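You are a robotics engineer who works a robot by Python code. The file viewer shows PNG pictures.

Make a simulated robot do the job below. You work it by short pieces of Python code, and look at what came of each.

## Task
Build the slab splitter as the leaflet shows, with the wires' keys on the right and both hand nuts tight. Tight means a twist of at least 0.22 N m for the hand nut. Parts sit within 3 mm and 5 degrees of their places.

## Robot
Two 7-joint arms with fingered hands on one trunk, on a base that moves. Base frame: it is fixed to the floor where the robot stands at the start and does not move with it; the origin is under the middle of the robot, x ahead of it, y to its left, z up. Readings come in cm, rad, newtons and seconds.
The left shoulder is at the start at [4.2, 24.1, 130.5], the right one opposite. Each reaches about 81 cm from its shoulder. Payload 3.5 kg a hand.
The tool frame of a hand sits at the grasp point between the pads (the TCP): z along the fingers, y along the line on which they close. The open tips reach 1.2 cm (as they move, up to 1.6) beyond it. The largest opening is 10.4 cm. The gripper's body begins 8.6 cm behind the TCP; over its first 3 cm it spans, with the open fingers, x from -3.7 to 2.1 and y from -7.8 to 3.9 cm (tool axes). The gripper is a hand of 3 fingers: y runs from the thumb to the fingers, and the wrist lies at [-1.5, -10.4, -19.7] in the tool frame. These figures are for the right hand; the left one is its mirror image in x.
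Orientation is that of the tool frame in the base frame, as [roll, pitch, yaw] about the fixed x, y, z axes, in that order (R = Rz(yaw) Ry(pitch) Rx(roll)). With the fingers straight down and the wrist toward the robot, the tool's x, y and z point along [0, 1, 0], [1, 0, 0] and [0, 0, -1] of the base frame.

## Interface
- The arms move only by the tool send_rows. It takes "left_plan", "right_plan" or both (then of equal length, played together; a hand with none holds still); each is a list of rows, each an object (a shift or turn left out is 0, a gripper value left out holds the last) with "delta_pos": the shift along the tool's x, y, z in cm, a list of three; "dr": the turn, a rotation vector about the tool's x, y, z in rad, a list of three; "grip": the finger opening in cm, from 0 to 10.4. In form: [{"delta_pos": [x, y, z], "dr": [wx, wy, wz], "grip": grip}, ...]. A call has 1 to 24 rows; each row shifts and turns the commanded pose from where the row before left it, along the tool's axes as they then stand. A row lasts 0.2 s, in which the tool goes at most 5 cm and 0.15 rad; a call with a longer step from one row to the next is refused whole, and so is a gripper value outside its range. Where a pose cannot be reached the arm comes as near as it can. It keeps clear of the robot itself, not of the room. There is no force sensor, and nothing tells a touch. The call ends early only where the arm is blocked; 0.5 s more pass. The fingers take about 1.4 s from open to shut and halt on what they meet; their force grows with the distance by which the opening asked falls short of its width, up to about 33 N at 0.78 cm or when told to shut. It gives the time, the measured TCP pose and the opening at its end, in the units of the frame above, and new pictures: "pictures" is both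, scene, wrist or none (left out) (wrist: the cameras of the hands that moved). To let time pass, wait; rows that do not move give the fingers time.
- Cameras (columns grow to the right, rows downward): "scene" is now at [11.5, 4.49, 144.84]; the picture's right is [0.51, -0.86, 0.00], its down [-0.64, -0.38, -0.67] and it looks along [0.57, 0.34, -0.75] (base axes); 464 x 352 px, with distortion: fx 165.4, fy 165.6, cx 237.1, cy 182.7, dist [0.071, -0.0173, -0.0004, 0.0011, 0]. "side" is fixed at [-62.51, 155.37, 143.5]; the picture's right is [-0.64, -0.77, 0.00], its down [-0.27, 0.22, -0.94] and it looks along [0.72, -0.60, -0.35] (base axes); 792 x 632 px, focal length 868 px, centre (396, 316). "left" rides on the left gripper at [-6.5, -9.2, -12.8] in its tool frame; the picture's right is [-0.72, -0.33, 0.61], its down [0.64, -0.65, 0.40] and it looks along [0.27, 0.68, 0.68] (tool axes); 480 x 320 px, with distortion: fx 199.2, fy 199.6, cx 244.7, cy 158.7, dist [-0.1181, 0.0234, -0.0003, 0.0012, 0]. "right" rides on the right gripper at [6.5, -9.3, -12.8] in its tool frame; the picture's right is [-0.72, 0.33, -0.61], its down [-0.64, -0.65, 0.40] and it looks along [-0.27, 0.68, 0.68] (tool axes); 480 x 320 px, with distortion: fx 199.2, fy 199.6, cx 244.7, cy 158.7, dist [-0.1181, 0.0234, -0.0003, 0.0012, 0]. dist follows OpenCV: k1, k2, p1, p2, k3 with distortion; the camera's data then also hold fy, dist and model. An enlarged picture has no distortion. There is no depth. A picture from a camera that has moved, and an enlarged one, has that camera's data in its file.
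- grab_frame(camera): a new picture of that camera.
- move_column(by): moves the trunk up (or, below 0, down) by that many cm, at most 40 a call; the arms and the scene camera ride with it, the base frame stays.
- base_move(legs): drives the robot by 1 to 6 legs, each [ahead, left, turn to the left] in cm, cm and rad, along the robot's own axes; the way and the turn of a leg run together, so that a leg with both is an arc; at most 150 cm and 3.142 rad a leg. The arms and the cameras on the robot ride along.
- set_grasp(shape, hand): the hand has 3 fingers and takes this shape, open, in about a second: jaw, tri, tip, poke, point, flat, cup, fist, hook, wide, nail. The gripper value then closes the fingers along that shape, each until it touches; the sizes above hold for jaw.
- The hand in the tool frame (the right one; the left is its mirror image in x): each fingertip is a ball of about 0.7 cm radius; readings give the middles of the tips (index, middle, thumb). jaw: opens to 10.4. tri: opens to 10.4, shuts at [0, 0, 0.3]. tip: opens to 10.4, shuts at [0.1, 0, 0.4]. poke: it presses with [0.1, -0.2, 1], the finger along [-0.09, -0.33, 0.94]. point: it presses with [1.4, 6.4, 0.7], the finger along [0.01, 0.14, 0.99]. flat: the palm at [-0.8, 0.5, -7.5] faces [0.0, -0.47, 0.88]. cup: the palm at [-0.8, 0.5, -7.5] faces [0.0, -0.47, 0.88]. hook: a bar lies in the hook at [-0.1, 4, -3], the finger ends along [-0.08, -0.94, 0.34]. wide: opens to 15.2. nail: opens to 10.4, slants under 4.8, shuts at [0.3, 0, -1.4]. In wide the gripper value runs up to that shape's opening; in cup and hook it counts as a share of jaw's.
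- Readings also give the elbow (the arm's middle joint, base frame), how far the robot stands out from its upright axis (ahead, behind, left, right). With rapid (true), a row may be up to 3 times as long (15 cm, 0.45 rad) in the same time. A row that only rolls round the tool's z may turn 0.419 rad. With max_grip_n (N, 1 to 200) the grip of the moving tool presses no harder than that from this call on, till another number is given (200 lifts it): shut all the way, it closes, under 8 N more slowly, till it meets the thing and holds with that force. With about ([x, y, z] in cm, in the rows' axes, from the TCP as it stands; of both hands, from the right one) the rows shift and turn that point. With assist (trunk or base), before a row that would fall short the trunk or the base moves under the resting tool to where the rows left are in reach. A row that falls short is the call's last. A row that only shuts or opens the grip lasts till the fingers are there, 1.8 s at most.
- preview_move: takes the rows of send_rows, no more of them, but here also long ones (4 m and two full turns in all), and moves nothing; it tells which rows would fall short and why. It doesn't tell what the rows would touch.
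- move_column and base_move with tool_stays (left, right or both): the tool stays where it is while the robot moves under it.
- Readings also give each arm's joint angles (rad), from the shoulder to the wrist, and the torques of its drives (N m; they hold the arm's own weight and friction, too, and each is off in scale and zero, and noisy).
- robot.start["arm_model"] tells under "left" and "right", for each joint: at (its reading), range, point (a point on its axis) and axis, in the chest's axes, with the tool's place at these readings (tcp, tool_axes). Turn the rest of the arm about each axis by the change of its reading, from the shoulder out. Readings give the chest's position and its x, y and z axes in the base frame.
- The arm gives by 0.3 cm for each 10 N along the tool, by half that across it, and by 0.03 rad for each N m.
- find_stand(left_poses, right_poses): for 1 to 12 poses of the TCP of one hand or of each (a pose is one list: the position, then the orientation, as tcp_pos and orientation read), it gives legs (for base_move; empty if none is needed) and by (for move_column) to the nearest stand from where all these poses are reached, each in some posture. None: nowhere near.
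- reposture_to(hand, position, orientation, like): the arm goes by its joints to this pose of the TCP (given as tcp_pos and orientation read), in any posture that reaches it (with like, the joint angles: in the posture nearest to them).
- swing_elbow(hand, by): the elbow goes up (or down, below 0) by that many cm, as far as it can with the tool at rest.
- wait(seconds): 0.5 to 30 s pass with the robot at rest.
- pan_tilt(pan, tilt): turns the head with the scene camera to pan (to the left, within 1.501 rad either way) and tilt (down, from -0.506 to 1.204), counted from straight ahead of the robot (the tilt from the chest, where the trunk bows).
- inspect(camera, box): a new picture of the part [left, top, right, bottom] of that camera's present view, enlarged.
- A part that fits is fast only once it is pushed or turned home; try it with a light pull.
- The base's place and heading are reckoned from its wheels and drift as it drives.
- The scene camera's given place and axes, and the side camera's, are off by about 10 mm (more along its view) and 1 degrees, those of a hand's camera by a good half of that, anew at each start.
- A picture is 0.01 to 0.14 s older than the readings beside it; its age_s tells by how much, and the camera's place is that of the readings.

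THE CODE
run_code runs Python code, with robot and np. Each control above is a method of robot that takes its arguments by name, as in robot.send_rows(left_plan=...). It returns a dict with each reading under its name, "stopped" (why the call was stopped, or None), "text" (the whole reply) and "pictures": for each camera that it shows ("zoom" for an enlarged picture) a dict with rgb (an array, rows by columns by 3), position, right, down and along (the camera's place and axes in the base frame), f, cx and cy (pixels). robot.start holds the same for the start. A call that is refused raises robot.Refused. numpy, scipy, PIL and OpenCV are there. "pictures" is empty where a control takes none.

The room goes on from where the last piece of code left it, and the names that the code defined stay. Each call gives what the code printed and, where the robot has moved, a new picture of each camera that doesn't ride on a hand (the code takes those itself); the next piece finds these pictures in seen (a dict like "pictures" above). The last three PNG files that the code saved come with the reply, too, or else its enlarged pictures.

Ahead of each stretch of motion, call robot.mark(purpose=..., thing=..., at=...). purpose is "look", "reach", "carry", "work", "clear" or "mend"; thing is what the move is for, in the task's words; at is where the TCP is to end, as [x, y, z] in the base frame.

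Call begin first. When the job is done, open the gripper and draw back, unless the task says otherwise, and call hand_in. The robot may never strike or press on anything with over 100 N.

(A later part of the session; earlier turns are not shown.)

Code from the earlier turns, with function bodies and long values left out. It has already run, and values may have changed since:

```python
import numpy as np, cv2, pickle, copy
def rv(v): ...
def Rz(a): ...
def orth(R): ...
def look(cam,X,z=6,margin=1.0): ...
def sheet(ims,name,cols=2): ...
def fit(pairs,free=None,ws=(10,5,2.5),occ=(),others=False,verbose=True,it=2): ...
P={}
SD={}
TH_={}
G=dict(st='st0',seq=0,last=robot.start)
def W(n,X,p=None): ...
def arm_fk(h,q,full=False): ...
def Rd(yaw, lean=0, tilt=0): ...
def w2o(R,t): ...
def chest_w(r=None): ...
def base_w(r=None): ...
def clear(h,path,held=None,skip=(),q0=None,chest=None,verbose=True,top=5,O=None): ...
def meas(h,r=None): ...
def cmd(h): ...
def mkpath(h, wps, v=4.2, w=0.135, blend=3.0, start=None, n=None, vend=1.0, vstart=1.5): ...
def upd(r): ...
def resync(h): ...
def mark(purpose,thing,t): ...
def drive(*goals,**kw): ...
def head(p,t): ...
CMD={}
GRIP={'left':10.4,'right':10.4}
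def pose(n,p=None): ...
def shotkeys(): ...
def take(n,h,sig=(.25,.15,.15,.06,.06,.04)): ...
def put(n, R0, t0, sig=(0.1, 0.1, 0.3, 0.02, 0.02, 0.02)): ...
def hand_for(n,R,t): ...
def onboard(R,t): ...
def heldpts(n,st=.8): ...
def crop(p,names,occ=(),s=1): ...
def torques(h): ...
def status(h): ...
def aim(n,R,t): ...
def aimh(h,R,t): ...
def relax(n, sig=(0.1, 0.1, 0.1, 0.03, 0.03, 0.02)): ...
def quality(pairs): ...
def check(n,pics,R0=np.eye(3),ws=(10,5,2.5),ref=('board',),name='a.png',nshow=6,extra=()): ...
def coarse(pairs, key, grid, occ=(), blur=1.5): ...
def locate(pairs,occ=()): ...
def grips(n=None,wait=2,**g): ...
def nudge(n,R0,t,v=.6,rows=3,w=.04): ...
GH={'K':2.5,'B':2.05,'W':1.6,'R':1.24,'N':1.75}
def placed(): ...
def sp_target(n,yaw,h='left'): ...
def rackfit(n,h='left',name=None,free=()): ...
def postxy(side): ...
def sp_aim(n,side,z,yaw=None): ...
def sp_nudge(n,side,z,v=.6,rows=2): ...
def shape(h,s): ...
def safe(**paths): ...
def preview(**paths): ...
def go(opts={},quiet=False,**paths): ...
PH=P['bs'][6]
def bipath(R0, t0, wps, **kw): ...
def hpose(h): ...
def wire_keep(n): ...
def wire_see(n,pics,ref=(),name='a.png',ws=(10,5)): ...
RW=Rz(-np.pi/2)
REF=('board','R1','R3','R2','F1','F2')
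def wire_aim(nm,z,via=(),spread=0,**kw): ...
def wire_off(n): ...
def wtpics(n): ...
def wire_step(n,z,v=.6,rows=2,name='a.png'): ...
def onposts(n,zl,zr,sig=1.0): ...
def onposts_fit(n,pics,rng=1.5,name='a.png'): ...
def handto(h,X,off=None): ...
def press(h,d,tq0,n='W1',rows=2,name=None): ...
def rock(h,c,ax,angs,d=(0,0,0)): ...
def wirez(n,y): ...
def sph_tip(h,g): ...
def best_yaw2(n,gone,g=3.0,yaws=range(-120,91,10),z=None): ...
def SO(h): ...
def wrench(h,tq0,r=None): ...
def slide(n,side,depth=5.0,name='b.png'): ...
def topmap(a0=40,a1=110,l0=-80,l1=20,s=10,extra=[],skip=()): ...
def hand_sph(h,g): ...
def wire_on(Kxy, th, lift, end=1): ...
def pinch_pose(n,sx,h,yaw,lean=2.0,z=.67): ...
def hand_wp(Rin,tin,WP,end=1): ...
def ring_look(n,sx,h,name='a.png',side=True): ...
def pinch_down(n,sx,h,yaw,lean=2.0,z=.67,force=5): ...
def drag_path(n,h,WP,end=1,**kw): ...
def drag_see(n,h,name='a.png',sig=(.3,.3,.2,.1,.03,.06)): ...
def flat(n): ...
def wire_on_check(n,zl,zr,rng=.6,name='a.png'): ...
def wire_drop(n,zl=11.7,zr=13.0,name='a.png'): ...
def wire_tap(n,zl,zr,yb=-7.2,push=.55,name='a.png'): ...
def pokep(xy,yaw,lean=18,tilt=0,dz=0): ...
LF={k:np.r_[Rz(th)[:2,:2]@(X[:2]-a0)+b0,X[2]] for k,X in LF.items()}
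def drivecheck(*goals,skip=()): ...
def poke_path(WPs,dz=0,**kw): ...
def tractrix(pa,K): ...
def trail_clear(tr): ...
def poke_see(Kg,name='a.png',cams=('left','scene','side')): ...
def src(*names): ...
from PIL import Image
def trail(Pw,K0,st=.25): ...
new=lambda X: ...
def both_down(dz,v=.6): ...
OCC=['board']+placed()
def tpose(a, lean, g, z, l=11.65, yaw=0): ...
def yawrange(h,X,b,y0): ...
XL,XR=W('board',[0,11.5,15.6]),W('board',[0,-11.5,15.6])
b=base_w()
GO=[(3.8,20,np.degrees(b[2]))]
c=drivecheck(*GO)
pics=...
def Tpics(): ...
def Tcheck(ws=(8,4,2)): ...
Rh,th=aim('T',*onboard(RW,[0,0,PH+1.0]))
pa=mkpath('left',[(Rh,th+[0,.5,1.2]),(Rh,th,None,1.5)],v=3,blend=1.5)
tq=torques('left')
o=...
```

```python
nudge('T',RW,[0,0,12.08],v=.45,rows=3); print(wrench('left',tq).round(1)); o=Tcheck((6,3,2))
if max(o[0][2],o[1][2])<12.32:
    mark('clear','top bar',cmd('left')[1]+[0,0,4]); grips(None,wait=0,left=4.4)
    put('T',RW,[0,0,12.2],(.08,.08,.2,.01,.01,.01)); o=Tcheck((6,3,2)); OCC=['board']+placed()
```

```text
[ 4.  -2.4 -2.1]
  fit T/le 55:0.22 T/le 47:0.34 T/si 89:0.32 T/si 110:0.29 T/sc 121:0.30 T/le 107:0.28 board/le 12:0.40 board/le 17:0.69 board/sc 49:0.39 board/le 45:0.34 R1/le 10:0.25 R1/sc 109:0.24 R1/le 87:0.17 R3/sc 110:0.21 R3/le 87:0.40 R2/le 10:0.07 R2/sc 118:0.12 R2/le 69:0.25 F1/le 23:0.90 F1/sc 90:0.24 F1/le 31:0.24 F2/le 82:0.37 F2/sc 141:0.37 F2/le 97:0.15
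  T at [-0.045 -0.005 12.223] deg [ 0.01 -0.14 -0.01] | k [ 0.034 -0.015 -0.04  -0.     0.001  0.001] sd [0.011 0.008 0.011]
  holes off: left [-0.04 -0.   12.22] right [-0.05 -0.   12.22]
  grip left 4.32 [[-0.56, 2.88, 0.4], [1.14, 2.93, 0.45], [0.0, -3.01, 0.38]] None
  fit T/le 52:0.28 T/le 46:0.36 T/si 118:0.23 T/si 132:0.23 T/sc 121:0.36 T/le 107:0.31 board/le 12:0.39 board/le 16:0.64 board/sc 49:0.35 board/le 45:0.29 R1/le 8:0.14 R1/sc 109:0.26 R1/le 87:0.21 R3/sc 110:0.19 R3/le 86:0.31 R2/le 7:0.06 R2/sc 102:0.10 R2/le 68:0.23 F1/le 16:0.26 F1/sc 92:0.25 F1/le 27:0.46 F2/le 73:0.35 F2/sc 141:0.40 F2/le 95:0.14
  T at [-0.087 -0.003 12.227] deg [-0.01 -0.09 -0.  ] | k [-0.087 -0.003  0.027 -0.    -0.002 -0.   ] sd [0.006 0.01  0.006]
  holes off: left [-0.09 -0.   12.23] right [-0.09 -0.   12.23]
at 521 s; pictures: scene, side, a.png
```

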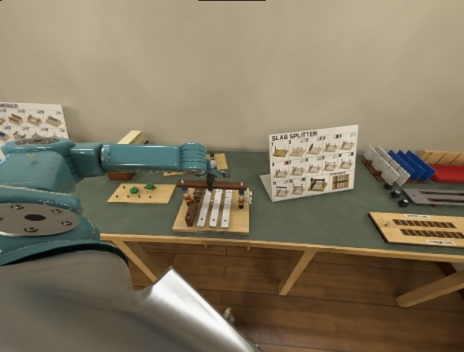

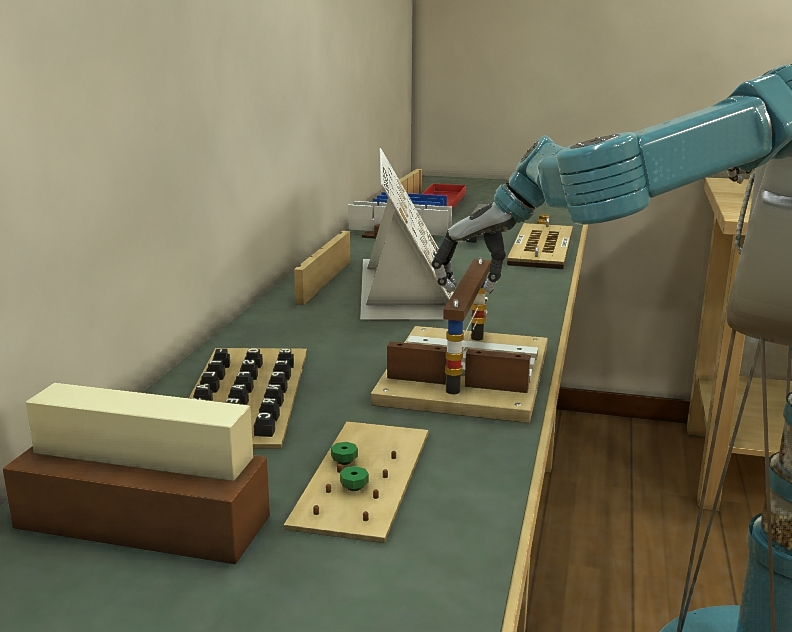

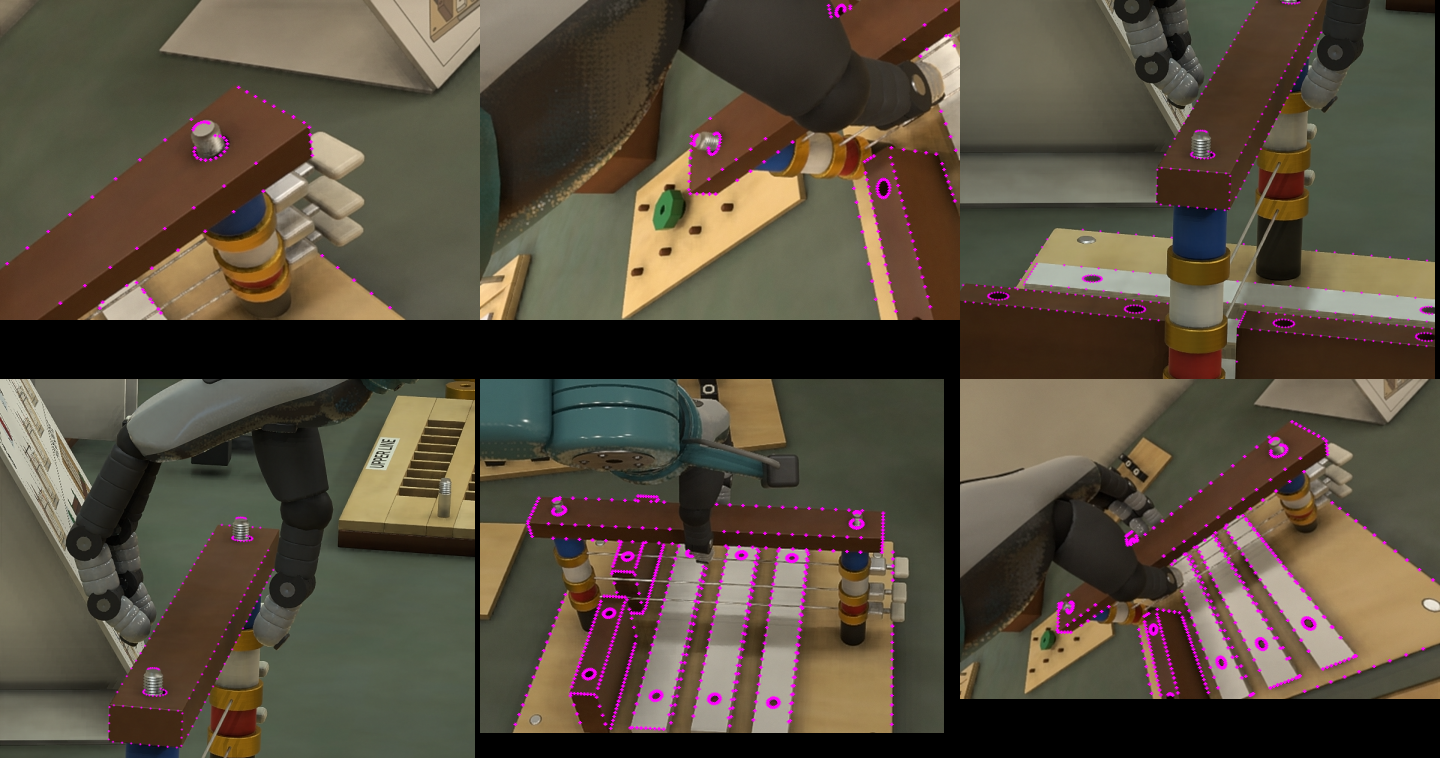

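```python
def LP(u,v): return LF['TL']+(LF['TR']-LF['TL'])*u+(LF['BL']-LF['TL'])*v
pics=[look('scene',LP(.5,.82),6),look('right',LP(.5,.82),6),look('side',W('board',[0,11.5,14.3]),6),look('side',W('N2',[0,0,1]),6)]
ims=[p['rgb'] for p in pics]
ims[2]=cv2.resize(ims[2][316-60:316+60,396-75:396+75],(600,480),interpolation=cv2.INTER_CUBIC)
ims[3]=cv2.resize(ims[3][316-230:316+130,396-225:396+225],(600,480),interpolation=cv2.INTER_CUBIC)
ims[0]=cv2.resize(ims[0],(633,480),interpolation=cv2.INTER_CUBIC); ims[1]=cv2.resize(ims[1],(720,480),interpolation=cv2.INTER_CUBIC)
H_=np.zeros((960,1353,3),np.uint8); H_[:480,:633]=ims[0]; H_[:480,633:]=ims[1]; H_[480:,:600]=ims[2]; H_[480:,633:1233]=ims[3]
Image.fromarray(H_).save('a.png')
```

```text
at 521 s; pictures: a.png
```

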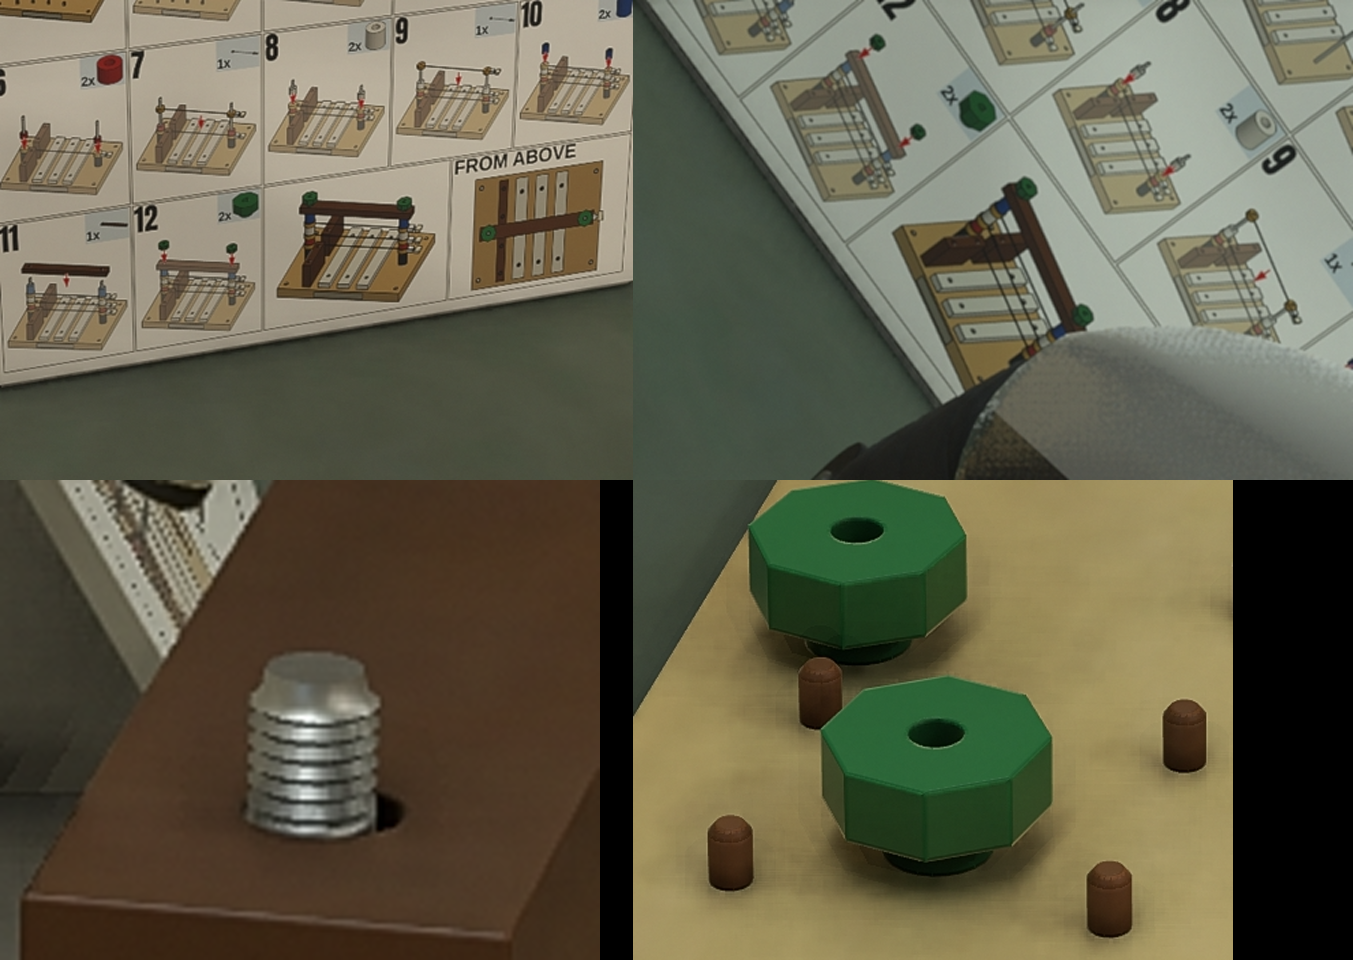

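```python
GH['N']=1.8
s=open('vis.py').read(); i=s.find("'prism'"); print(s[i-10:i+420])
best_yaw2('N1',[],4.1); best_yaw2('N2',['N1'],4.1)
for n in('N1','N2'): R,t=pose(n); print(n,np.degrees(np.arctan2(R[1,0],R[0,0])))
```

```text
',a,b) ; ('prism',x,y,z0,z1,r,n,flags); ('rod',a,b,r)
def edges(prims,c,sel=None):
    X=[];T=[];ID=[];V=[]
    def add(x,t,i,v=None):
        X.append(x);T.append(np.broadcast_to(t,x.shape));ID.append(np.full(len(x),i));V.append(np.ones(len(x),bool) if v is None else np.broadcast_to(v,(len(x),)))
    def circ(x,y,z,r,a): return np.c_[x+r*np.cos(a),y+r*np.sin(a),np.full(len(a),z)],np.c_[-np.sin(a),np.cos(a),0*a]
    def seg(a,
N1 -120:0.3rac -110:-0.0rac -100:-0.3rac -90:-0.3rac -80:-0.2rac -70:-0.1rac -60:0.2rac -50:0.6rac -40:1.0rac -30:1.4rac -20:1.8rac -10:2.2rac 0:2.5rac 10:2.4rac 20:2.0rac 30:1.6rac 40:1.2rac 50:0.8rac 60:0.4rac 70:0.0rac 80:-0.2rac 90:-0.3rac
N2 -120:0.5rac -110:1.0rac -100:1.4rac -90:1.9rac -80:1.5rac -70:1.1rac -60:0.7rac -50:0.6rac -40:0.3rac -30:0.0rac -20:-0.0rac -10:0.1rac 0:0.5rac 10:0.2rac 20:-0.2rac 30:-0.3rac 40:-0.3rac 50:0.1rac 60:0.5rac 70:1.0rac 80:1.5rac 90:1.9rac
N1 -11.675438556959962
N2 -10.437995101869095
at 521 s; pictures: none, as the robot has not moved
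```

```python
i=s.find("'prism'",i+10); print(s[i-10:i+330])
t0=cmd('left')[1]; Rg,Xg=sp_target('N1',10.8)
pa=mkpath('left',[(None,t0+[0,0,3],None,2.5),(None,t0+[1,4,5.5]),(Rd(6),[66,50,104]),(Rg,Xg+[-.5,-1,9])],blend=2); clear('left',pa,top=5)
if safe(left=pa):
    mark('reach','hand nut',Xg)
    if go(left=pa):
        shape('left','tip')
        pa=mkpath('left',[(Rg,Xg+[0,0,5],4.6),(Rg,Xg+[0,0,2.2],4.2,1.5)],v=2,blend=1); clear('left',pa,top=5)
        go(left=pa); rackfit('N1',name='a.png',free=['N1']); print(pose('N1'))
```

```text
in('box','prism'):
            if q[0]=='box':
                _,x0,x1,y0,y1,z0,z1,fl=q; pl=np.array([[x0,y0],[x1,y0],[x1,y1],[x0,y1]])
            else:
                _,x,y,z0,z1,r,n,fl=q; a=(np.arange(n)+.5)*2*np.pi/n; pl=np.c_[x+r*np.cos(a),y+r*np.sin(a)]/1.0
            n=len(pl); e=np.roll(pl,-1,0)-pl; fv=(e[:,1]*(c[0]-pl[:,0])-e[
left rows 12 ik err 0.00 limit (0.31, 4) q [ 0.62  1.69 -1.18  1.33  1.37 -0.43  0.72] elbow [ 36.  64. 132.] | [('T', 0.8, 'middle', 0), ('board', 1.5, 'thumb', 4), ('B2', 4.1, 'thumb', 5), ('W3', 5.4, 'middle', 0), ('T', 6.9, 'palm', 0)]
  left t=523.8 at [70.56 63.5  97.46] off [-0.11  0.12 -0.13] [-0.006  0.001 -0.004] open 4.38 q [ 0.67  1.69 -1.23  1.32  1.4  -0.42  0.68]
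  shape left tip 10.27 [[-0.16, 5.7, 0.29], [0.84, -0.38, -4.53], [0.04, -5.88, 0.22]] None
left rows 5 ik err 0.00 limit (0.91, 2) q [ 0.56  1.52 -1.22  1.11  1.44 -0.31  0.61] elbow [ 38.  62. 127.] | [('N1', 1.1, 'index', 4), ('rack', 2.9, 'index', 4), ('rackpegs', 3.2, 'thumb', 4), ('table', 3.7, 'index', 4), ('N2', 4.5, 'thumb', 4)]
  left t=526.2 at [71.2  64.44 90.66] off [ 0.03  0.06 -0.14] [-0.003  0.001 -0.005] open 4.28 q [ 0.61  1.52 -1.28  1.11  1.48 -0.3   0.59]
  fit N1/le 79:0.30 N1/si 115:0.38
(array([[ 0.978,  0.209,  0.   ],
       [-0.209,  0.978,  0.   ],
       [ 0.   ,  0.   ,  1.   ]]), array([71.244, 64.618, 86.795]))
at 526 s; pictures: scene, side, a.png
```

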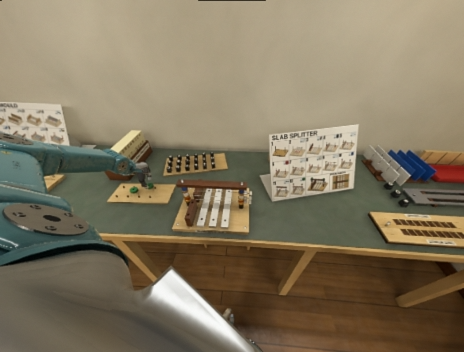

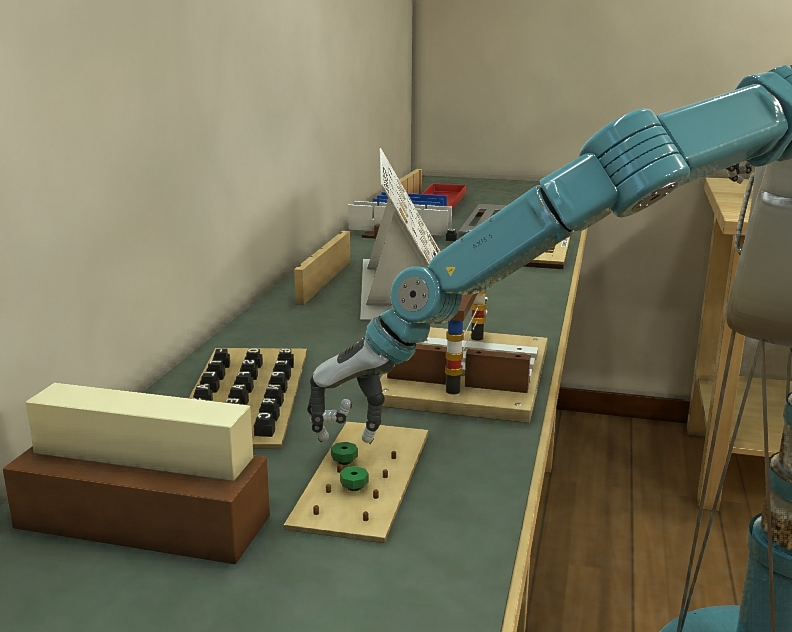

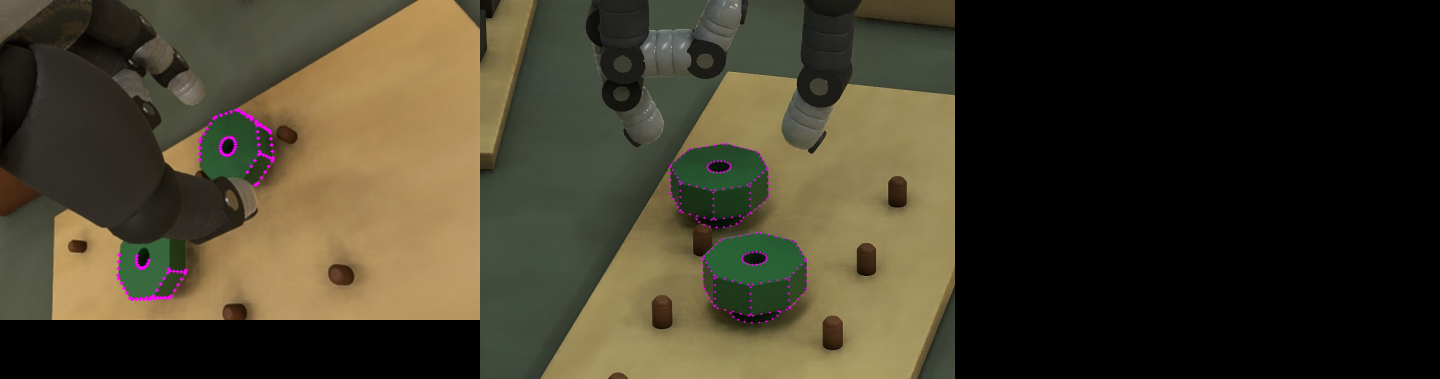

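```python
Rg,Xg=sp_target('N1',33); Rh,th=aimh('left',Rg,Xg)
pa=mkpath('left',[(Rh,th+[0,0,1.3],4.2),(Rh,th,4.2)],v=1.3,w=.14,blend=.5,vend=.8); clear('left',pa,skip=['N1'],top=4)
mark('reach','hand nut',Xg); go(left=pa); grips(12,wait=2,left=0); take('N1','left',(.2,.2,.2,.08,.08,.1))
p=[look('left',W('N1',[0,0,1.5]),3),look('side',W('N1',[0,0,1.5]))]; prs=[('N1',q) for q in p]
fit(prs,[TH_['N1']['k']],ws=(10,5,2),occ=['N1'],verbose=False); quality(prs); print(TH_['N1']['inhand'](P)); sheet([crop(q,['N1'],['N1']) for q in p],'a.png',2)
print(yawrange('left',XR,tuple(base_w()*[1,1,180/np.pi]),-40),yawrange('left',XL,tuple(base_w()*[1,1,180/np.pi]),-30))
```

```text
left rows 4 ik err 0.00 limit (1.06, 2) q [ 0.59  1.43 -1.19  1.12  0.93 -0.58  1.37] elbow [ 39.  61. 125.] | [('rack', 0.7, 'index', 3), ('rackpegs', 1.5, 'thumb', 3), ('table', 1.5, 'index', 3), ('N2', 4.2, 'middle', 3)]
  left t=527.5 at [71.12 64.52 88.6 ] off [-0.05 -0.08 -0.06] [-0.003  0.004 -0.005] open 4.03 q [ 0.62  1.44 -1.24  1.12  0.95 -0.57  1.37]
  grip left 3.0 [[0.14, 2.25, 0.42], [0.82, -0.39, -5.45], [0.03, -2.12, 0.24]] None
  fit N1/le 73:0.40 N1/si 94:0.50
(array([[-0.715,  0.699,  0.006],
       [ 0.699,  0.715, -0.001],
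       [-0.005,  0.004, -1.   ]]), array([-0.067,  0.133,  1.835]))
[95, -180] [75, -170]
at 529 s; pictures: scene, side, a.png
```

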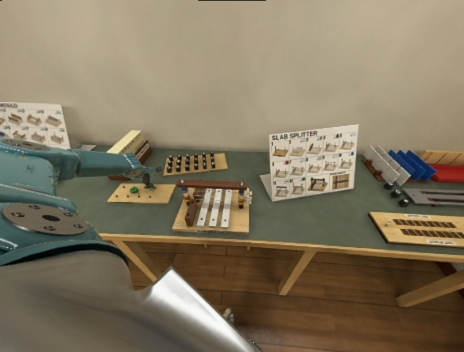

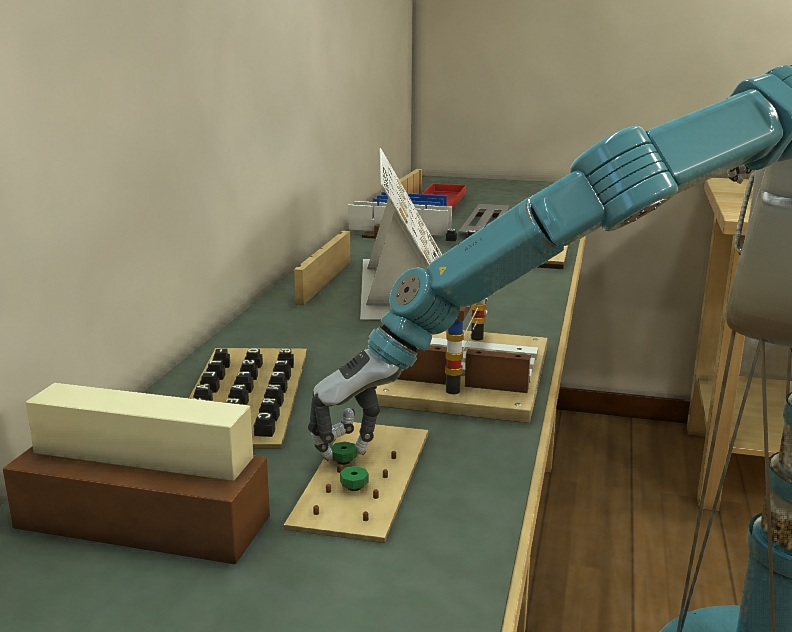

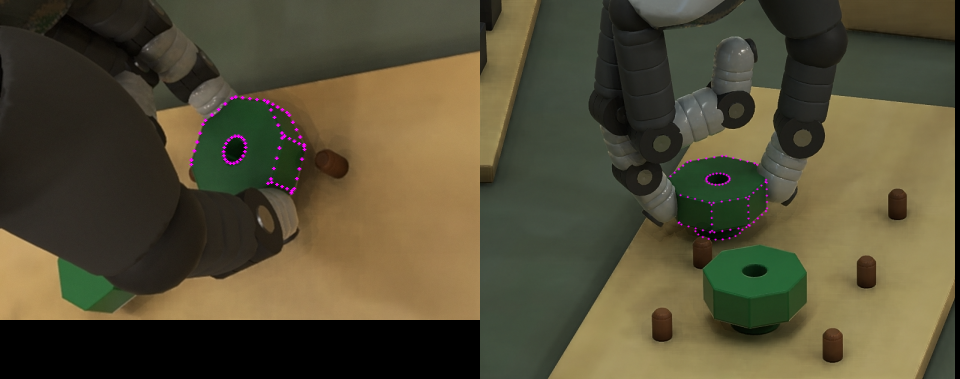

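```python
def nut_carry(n,side,yaw,above=.8):
    Rh,th=hand_for(n,*sp_aim(n,side,PH+above,yaw)); t0=cmd('left')[1]; y0=np.degrees(np.arctan2(*cmd('left')[0][1::-1,1]))
    wp=[(None,t0+[0,0,4],None,2.5),(Rd((y0+yaw)/2),[67,53,th[2]-1])]+([(Rd((y0+2*yaw)/3),[63,40,th[2]+2.5])] if side<0 else [])+[(Rh,th+[.3,1.5,1.8]),(Rh,th,None,1.5)]
    return mkpath('left',wp,blend=3,vstart=.9)
for y0,y1 in((45,-135),(60,-165),(45,-180)):
    pb=nut_carry('N1',-1,y0); R,t,g=pb[-1]; t=t-[0,0,1.2]
    rot=[(Rz(np.radians(y-y0))@R,t,g) for y in np.linspace(y0,y1,10)]
    sub=[pb[i] for i in np.linspace(0,len(pb)-1,9).round().astype(int)]
    back=[(Rz(np.radians(y-y0))@R,t,g) for y in np.linspace(y1,y0,6)[1:]]
    r=preview(left=sub+rot+back); print(y0,y1,r['text'][:300]); clear('left',pb+rot,skip=['T','board'],top=3)
clear('left',pb,heldpts('N1'))
```

```text
45 -135 every row is in reach
left fingertips at the last pose, as now bent (base frame): [[37.2, 54.0, 104.0], [36.1, 51.5, 109.9], [36.7, 49.7, 104.1]]
left rows 27 ik err 0.00 limit (0.02, 6) q [ 1.38  0.87 -1.34  1.18  2.05 -1.5  -1.54] elbow [ 49.  45. 125.] | [('rackpegs', 1.7, 'thumb', 0), ('rack', 2.0, 'index', 0), ('table', 2.8, 'index', 0)]
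60 -165 every row is in reach
left fingertips at the last pose, as now bent (base frame): [[36.7, 53.9, 104.0], [36.3, 51.3, 109.9], [37.3, 49.7, 104.1]]
left rows 27 ik err 0.08 limit (0.02, 6) q [ 1.46  0.66 -1.43  0.89  2.02 -1.82 -2.04] elbow [ 50.  38. 126.] | [('rackpegs', 1.7, 'thumb', 0), ('rack', 2.0, 'index', 0), ('table', 2.8, 'index', 0)]
45 -180 every row is in reach
left fingertips at the last pose, as now bent (base frame): [[37.2, 54.0, 104.0], [36.1, 51.5, 109.9], [36.7, 49.7, 104.1]]
left rows 27 ik err 0.00 limit (0.02, 6) q [ 1.49  0.57 -1.49  0.79  1.96 -1.93 -2.29] elbow [ 50.  36. 127.] | [('rackpegs', 1.7, 'thumb', 0), ('rack', 2.0, 'index', 0), ('table', 2.8, 'index', 0)]
left rows 17 ik err 0.00 limit (0.02, 6) q [ 1.69  0.73 -1.8   1.75  1.13 -1.84  2.35] elbow [ 50.  40. 131.] | [('board', 1.0, 'HELD', 16), ('rackpegs', 1.1, 'HELD', 0), ('rack', 1.3, 'HELD', 0), ('rackpegs', 1.7, 'thumb', 0), ('T', 1.7, 'HELD', 16)]
at 529 s; pictures: scene, side
```

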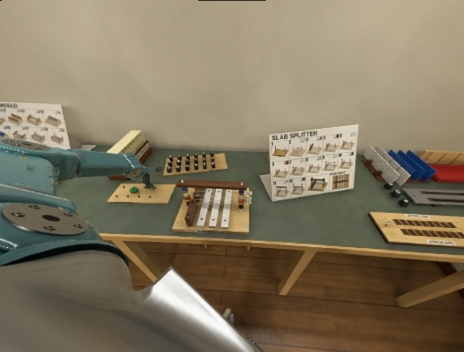

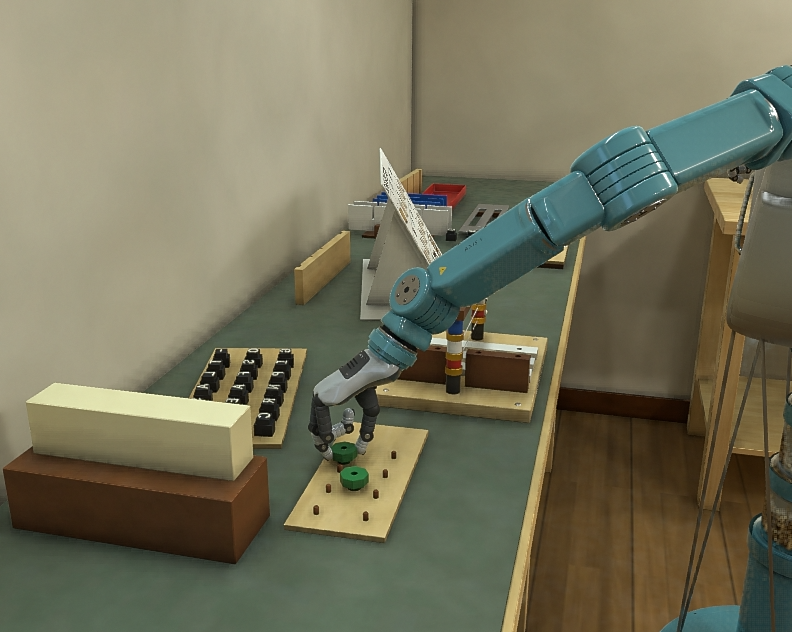

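```python
YS=35
pb=nut_carry('N1',-1,YS); clear('left',pb,heldpts('N1'))
def nut_check(n,side,name='a.png',ws=(8,4,2),rng=.3):
    X=W(n,[0,0,1]); pics=[look('left',X,3),look('side',X),look('scene',X+[0,0,-3],6),look('left',np.r_[X[:2],94.],1.3)]
    k=TH_[n]['k']; occ=list(dict.fromkeys(['board']+placed()+[n])); pr=[(m,p) for m in list(REF)+['T'] for p in pics if p['cam']!='side']; own=[(n,p) for p in pics]
    fit(pr,shotkeys()[1:],ws=ws[:2],occ=occ,verbose=False)
    if rng: coarse(own,k,{0:(rng,7),1:(rng,7),2:(rng,7)},occ,blur=1)
    fit(pr+own,shotkeys()[1:]+[k],ws=ws[1:],occ=occ,verbose=False); quality(own)
    Rb,tb=pose('board'); R,t=pose(n); t=Rb.T@(t-tb)-np.r_[postxy(side),0]; tilt=np.degrees((Rb.T@R)[:2,2]); print('  %s off the post'%n,t.round(3),'tilt',tilt.round(1),'yaw %.1f'%np.degrees(np.arctan2(R[1,0],R[0,0])),'sd',SD[k][:3])
    if name: sheet([crop(p,[n,'T'],occ) for p in pics[:3]],name,3)
    return t,tilt
if safe(left=pb):
    mark('carry','hand nut',pb[-1][1])
    if go(left=pb): relax('N1',(.15,.15,.2,.06,.06,.06)); nut_check('N1',-1)
```

```text
left rows 17 ik err 0.00 limit (0.04, 6) q [ 1.58  0.79 -1.67  1.83  0.98 -1.84  2.17] elbow [ 50.  42. 129.] | [('board', 1.0, 'HELD', 16), ('rackpegs', 1.1, 'HELD', 0), ('rack', 1.3, 'HELD', 0), ('rackpegs', 1.7, 'thumb', 0), ('T', 1.7, 'HELD', 16)]
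  left t=533.1 at [ 60.72  19.58 105.47] off [-0.04  0.12 -0.08] [ 0.005  0.002 -0.005] open 3.0 q [ 1.38  0.79 -1.41  1.84  0.85 -1.96  2.08]
  fit N1/le 72:0.39 N1/si 94:0.26 N1/sc 68:0.27 N1/le 70:0.23
  N1 off the post [-0.025  0.152 15.523] tilt [ 1.  -0.2] yaw -10.7 sd [0.01  0.014 0.019]
at 533 s; pictures: scene, side, a.png
```

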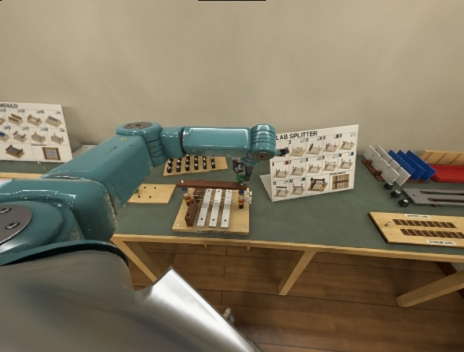

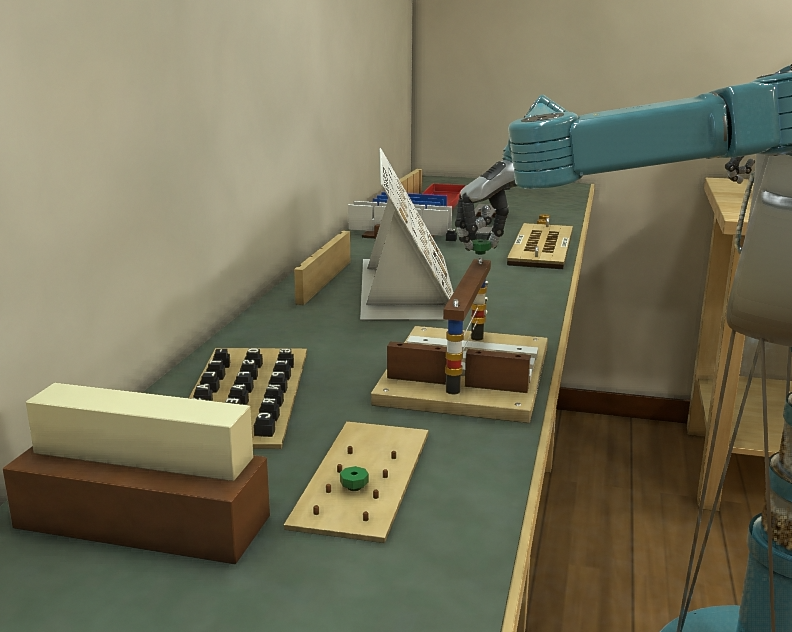

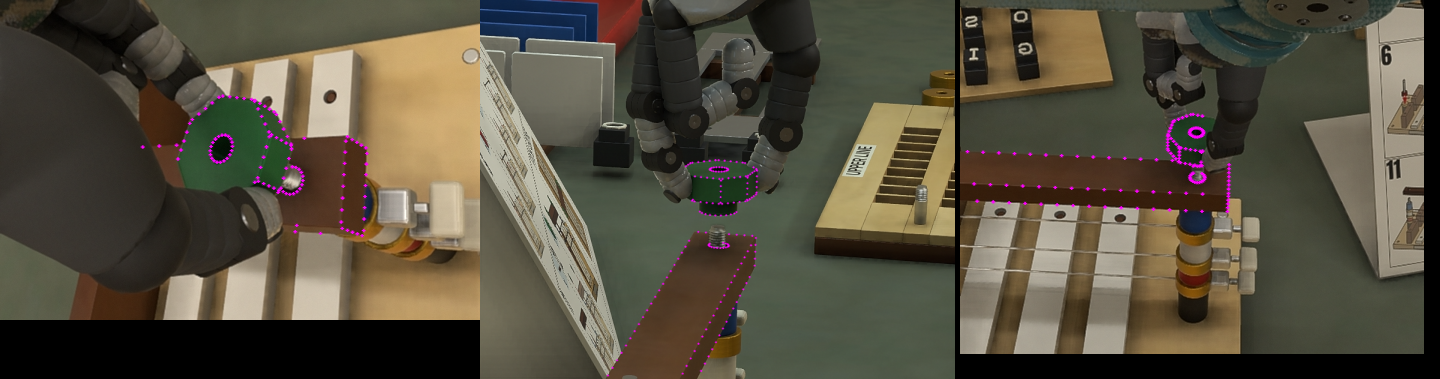

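```python
tq=torques('left'); mark('carry','hand nut',aim('N1',*sp_aim('N1',-1,PH-.3))[1])
sp_nudge('N1',-1,PH+.15,.6,2); t,tl=nut_check('N1',-1,ws=(6,3,2),rng=.15); tq=torques('left')
if np.hypot(*t[:2])<.13:
    sp_nudge('N1',-1,PH-.4,.4,2); print(wrench('left',tq).round(1)); status('left'); t,tl=nut_check('N1',-1,ws=(6,3,2),rng=.15)
```

```text
fit N1/le 72:0.40 N1/si 93:0.36 N1/sc 67:0.35 N1/le 72:0.25
  N1 off the post [-0.118 -0.052 14.902] tilt [0.4 0.2] yaw -10.7 sd [0.01  0.014 0.018]
[-0.1 -0.9 -1.3]
  left t=534.6 at [ 60.71  19.42 104.3 ] off [-0.15  0.06 -0.04] [-0.003  0.003 -0.006] open 2.99 q [ 1.47  0.79 -1.57  1.84  0.88 -1.87  2.16]
  fit N1/le 72:0.40 N1/si 94:0.29 N1/sc 66:0.28 N1/le 72:0.28
  N1 off the post [-0.007 -0.026 14.28 ] tilt [-0.1  0.5] yaw -10.7 sd [0.01  0.014 0.018]
at 535 s; pictures: scene, side, a.png
```

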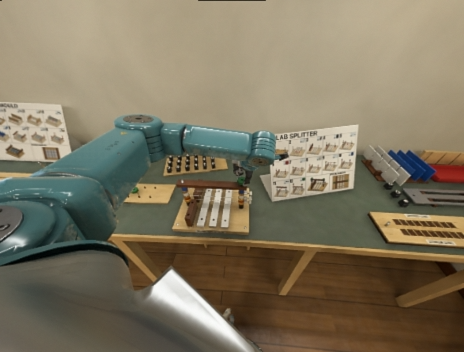

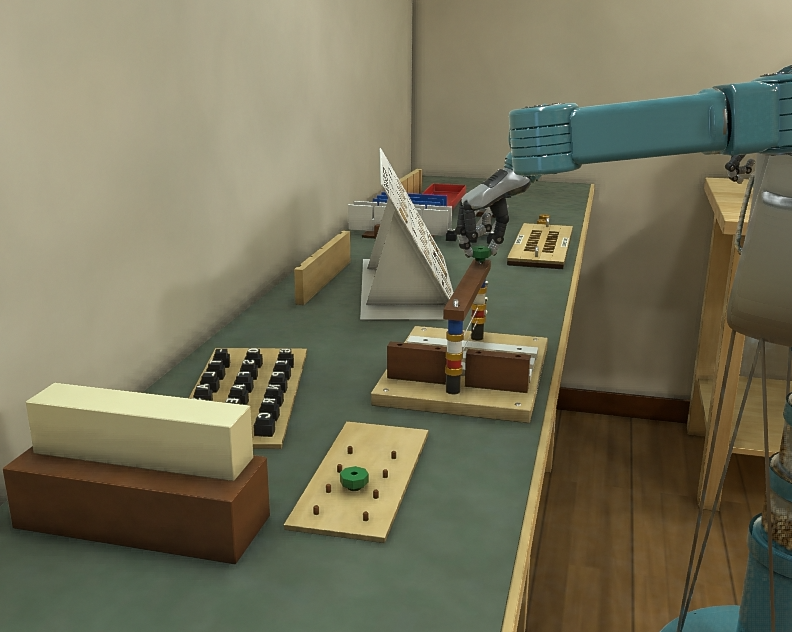

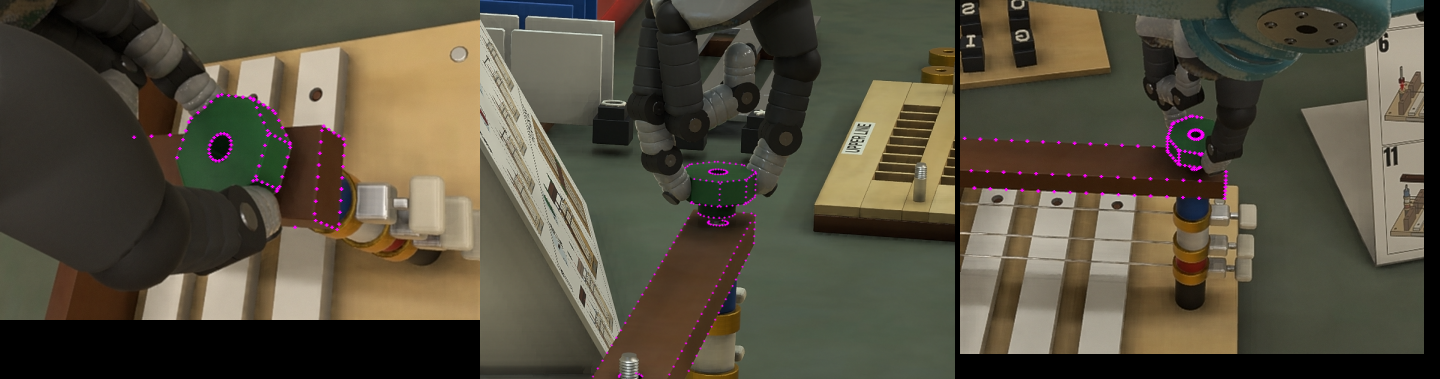

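```python
sp_nudge('N1',-1,14.0,.3,2); print(wrench('left',tq).round(1)); status('left'); t,tl=nut_check('N1',-1,ws=(6,3,2),rng=.15); print(TH_['N1']['inhand'](P)[1])
```

```text
[-0.5 -0.9  2.6]
  left t=535.4 at [ 60.69  19.37 104.23] off [-0.18 -0.    0.17] [ 0.002  0.002 -0.002] open 2.99 q [ 1.46  0.78 -1.57  1.83  0.88 -1.89  2.15]
  fit N1/le 71:0.41 N1/si 95:0.38 N1/sc 66:0.27 N1/le 72:0.33
  N1 off the post [-0.006 -0.022 14.279] tilt [-0.1  0.2] yaw -10.6 sd [0.01  0.014 0.018]
[-0.038  0.032  1.769]
at 535 s; pictures: scene, side, a.png
```

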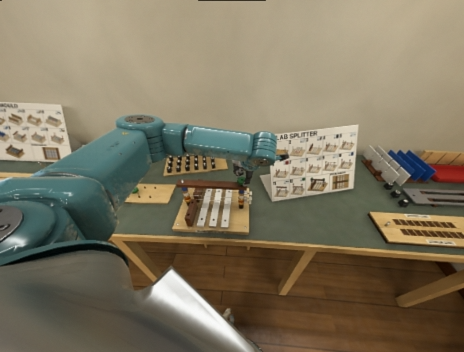

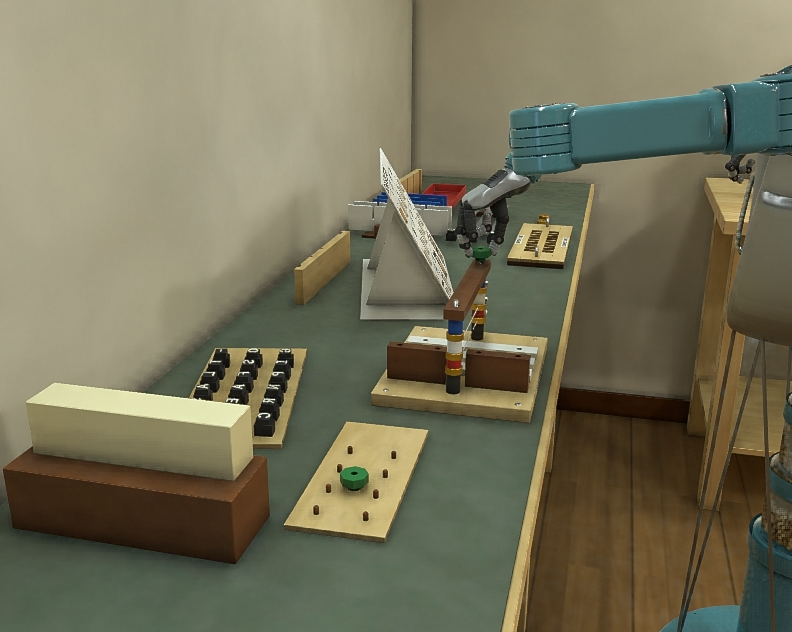

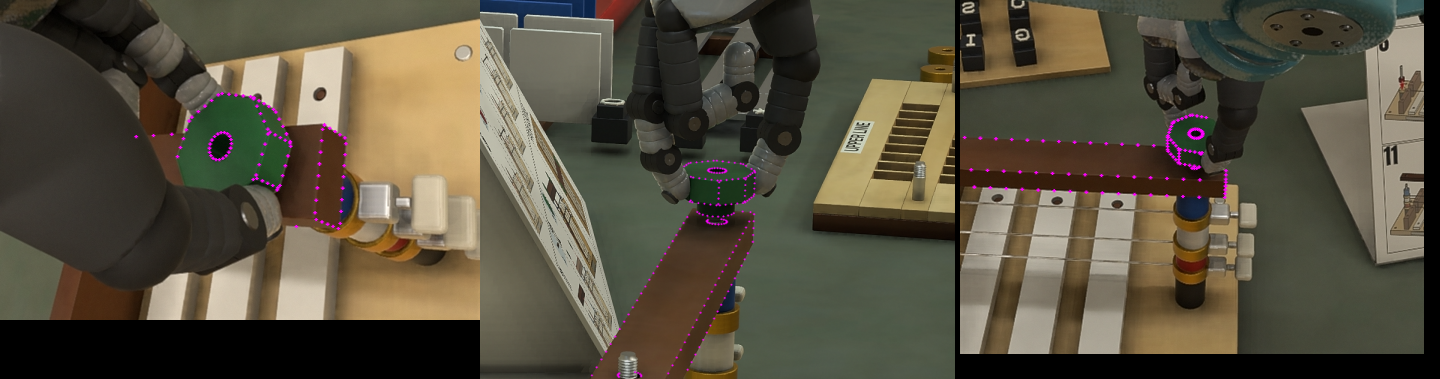

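```python
def hyaw(): R=cmd('left')[0]; return np.degrees(np.arctan2(R[1,1],R[0,1]))
def wrench6(tq0,r=None):
    r=r or G['last']; q=r['left_joint angles']; Rt,tt,p,a=arm_fk('left',q,True); J=np.c_[np.cross(a,tt-p)/100,a]; d=np.array(r['left_joint torques'])-tq0
    w=np.linalg.lstsq(J,d,rcond=None)[0]; Rc=chest_w()[0]; return np.r_[-(Rc@w[:3]),-(Rc@w[3:])]
Rc,tc=cmd('left'); print(Rc[:,2],hyaw(),tc,W('board',[0,-11.5,0]))
ax=W('board',[0,-11.5,0])[:2]+[.03,-.06]
N=22; pa=[]
for i in range(1,N+1):
    u=i/N; y=YS-180*u; R=Rd(y); 
    if i<4: R=orth(R*(i/4)+Rz(np.radians(y-hyaw()))@Rc*(1-i/4))
    pa.append((R,np.r_[tc[:2]+(ax-tc[:2])*min(1,u*4),tc[2]-.06*u],0))
if safe(left=pa):
    mark('work','hand nut',pa[-1][1]); go(left=pa); print(G['last']['left_joint torques'],G['last']['left_fingertips'])
    relax('N1',(.2,.2,.2,.06,.06,.2)); t,tl=nut_check('N1',-1,ws=(8,4,2),rng=.2); print(TH_['N1']['inhand'](P)[1])
```

```text
[ 0.018  0.014 -1.   ] 34.99528207159411 [ 60.872  19.373 104.062] [60.902 19.493 88.178]
  left t=540.3 at [ 60.77  19.53 104.21] off [-0.16  0.1   0.2 ] [-0.008 -0.    -0.005] open 2.99 q [ 1.46  0.8  -1.48  1.06  2.12 -1.58 -1.74]
[10.89, -0.18, 3.64, 1.44, 0.86, -0.46, -0.01] [[0.0, 2.06, 0.27], [0.87, -0.18, -5.77], [0.1, -2.19, 0.3]]
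  fit N1/le 70:0.37 N1/si 98:0.34 N1/sc 66:0.25 N1/le 69:0.24
  N1 off the post [-0.014  0.02  14.229] tilt [-0.4 -0.1] yaw 170.3 sd [0.012 0.016 0.021]
[-0.017 -0.035  1.77 ]
at 540 s; pictures: scene, side, a.png
```

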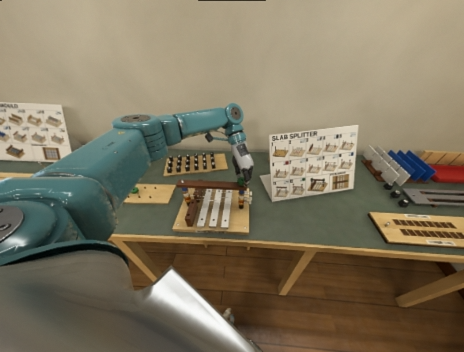

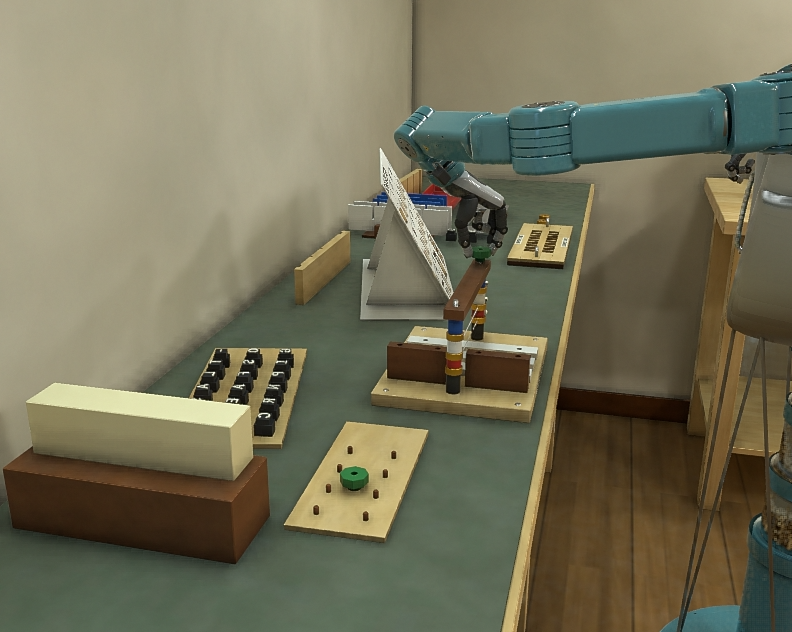

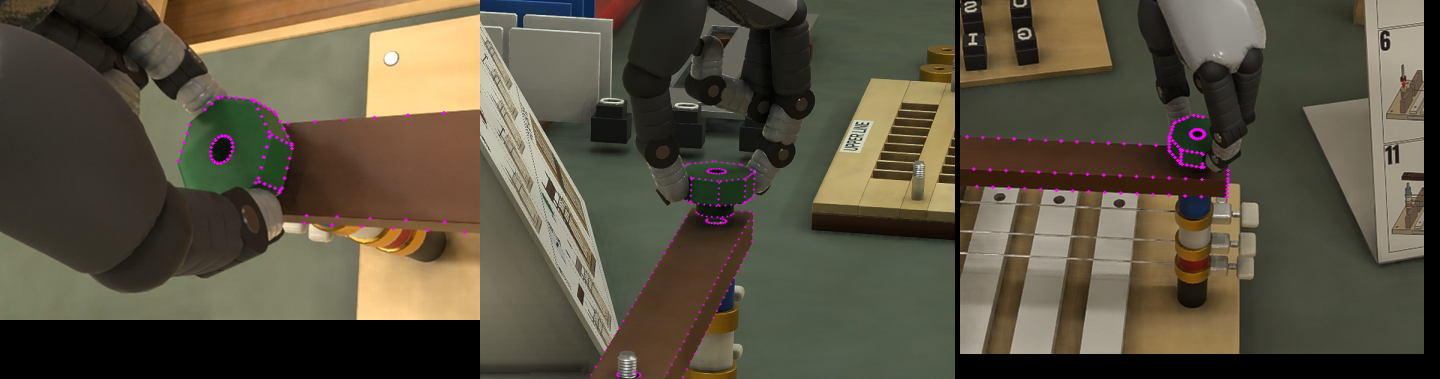

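```python
def roll_rows(ang,dpos=(0,0,0),step=.29):
    # ang>0: clockwise seen from above (tool z is down)
    a=abs(ang); s=np.sign(ang); e=min(.14,a/2); m=int(np.ceil((a-2*e)/step-1e-9)); st=[e]+[(a-2*e)/m]*m+[e] if m>0 else [e,e]
    R,t=cmd('left'); rows=[]; dpos=np.array(dpos,float)
    for i,x in enumerate(st):
        r={'dr':[0.,0.,float(s*x)]}
        if i in(0,len(st)-1) and np.any(dpos): r['delta_pos']=[float(v) for v in R.T@dpos/2]; t=t+dpos/2
        R=R@rv([0,0,s*x]); rows.append(r)
    return rows,R,t
def do_roll(g,ang,dpos=(0,0,0),step=.29,force=None):
    rows,R,t=roll_rows(np.radians(ang),dpos,step)
    if g is not None: rows=[{'grip':float(g)}]+rows
    r=robot.send_rows(left_plan=rows,**({'max_grip_n':force} if force else {})); upd(r); CMD['left']=w2o(R,t)
    if g is not None: GRIP['left']=g
    ex=[(k,r[k]) for k in r if k not in robot.start and k!='pictures']
    Rm,tm=meas('left'); print('   t=%.1f yaw %.1f'%(r['time_s'],hyaw()),'off',(tm-t).round(2),cv2.Rodrigues(Rm@R.T)[0].ravel().round(4),'open',r['left_opening'],'tq',r['left_joint torques'],'q',np.round(r['left_joint angles'],2),r['stopped'] or '',ex or '')
    if r['stopped'] or any('short' in str(e) or 'out of reach' in str(e) for e in ex): resync('left'); return False
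    return True
NZ={}
def nut_on(n,side,z,yaw,name='a.png',rng=.15):
    # nut on its post: only height and turn are free
    put(n,Rz(np.radians(yaw)),postxy(side)+[z],(.03,.03,.15,.005,.005,.25)); k=TH_[n]['k']
    X=W(n,[0,0,1]); pics=[look('left',X,3),look('side',X),look('scene',X+[0,0,-3],6),look('left',np.r_[X[:2],94.],1.3)]
    occ=list(dict.fromkeys(['board']+placed())); pr=[(m,p) for m in list(REF)+['T'] for p in pics if p['cam']!='side']; own=[(n,p) for p in pics]
    fit(pr,shotkeys()[1:],ws=(8,4),occ=occ,verbose=False)
    coarse(own,k,{2:(rng,7),5:(np.pi/8,19)},occ,blur=1)
    fit(pr+own,shotkeys()[1:]+[k],ws=(4,2),occ=occ,verbose=False)
    Rb,tb=pose('board'); R,t=pose(n); t=Rb.T@(t-tb)-np.r_[postxy(side),0]; y=np.degrees(np.arctan2(R[1,0],R[0,0])); Rh,th=hpose('left'); hy=np.degrees(np.arctan2(Rh[1,1],Rh[0,1]))
    print('  %s'%n,t.round(3),'yaw %.1f'%y,'flat vs hand %.1f'%((y-hy+22.5)%45-22.5),'in hand',(Rh.T@(W(n,[0,0,0])-th)).round(2)); NZ[n]=(t[2],y)
    if name: sheet([crop(p,[n,'T'],occ) for p in pics[:3]],name,3)
    return t[2],y
mark('work','hand nut',cmd('left')[1])
ok=do_roll(4.8,-180,(0,0,.1)); z,y=nut_on('N1',-1,14.23,170.3,'b.png')
if ok:
    ok=do_roll(0,180,(0,0,-.06),force=12); z,y=nut_on('N1',-1,z-.06,y)
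```

```text
t=544.4 yaw 35.0 off [-0.16  0.03  0.12] [-0.001 -0.004 -0.001] open 4.69 tq [11.36, 0.75, 4.61, 0.25, -0.64, -0.15, -0.05] q [ 1.48  0.79 -1.58  1.83  0.9  -1.86  2.16]  [("left joints allow a turn about the tool's z of", [4.538, -1.222])]
  N1 [-0.002 -0.013 14.216] yaw 168.5 flat vs hand -1.5 in hand [-0.03 -0.01  1.86]
   t=548.0 yaw -145.0 off [-0.24 -0.1   0.23] [-0.004  0.005  0.   ] open 2.48 tq [13.46, 2.06, 3.59, -0.31, 0.03, -0.74, 0.01] q [ 1.47  0.8  -1.51  1.05  2.14 -1.57 -1.74]  [("left joints allow a turn about the tool's z of", [1.396, -4.363])]
  N1 [-0.018  0.008 14.158] yaw 173.1 flat vs hand 2.9 in hand [-0.   -0.1   1.86]
at 548 s; pictures: scene, side, b.png, a.png
```

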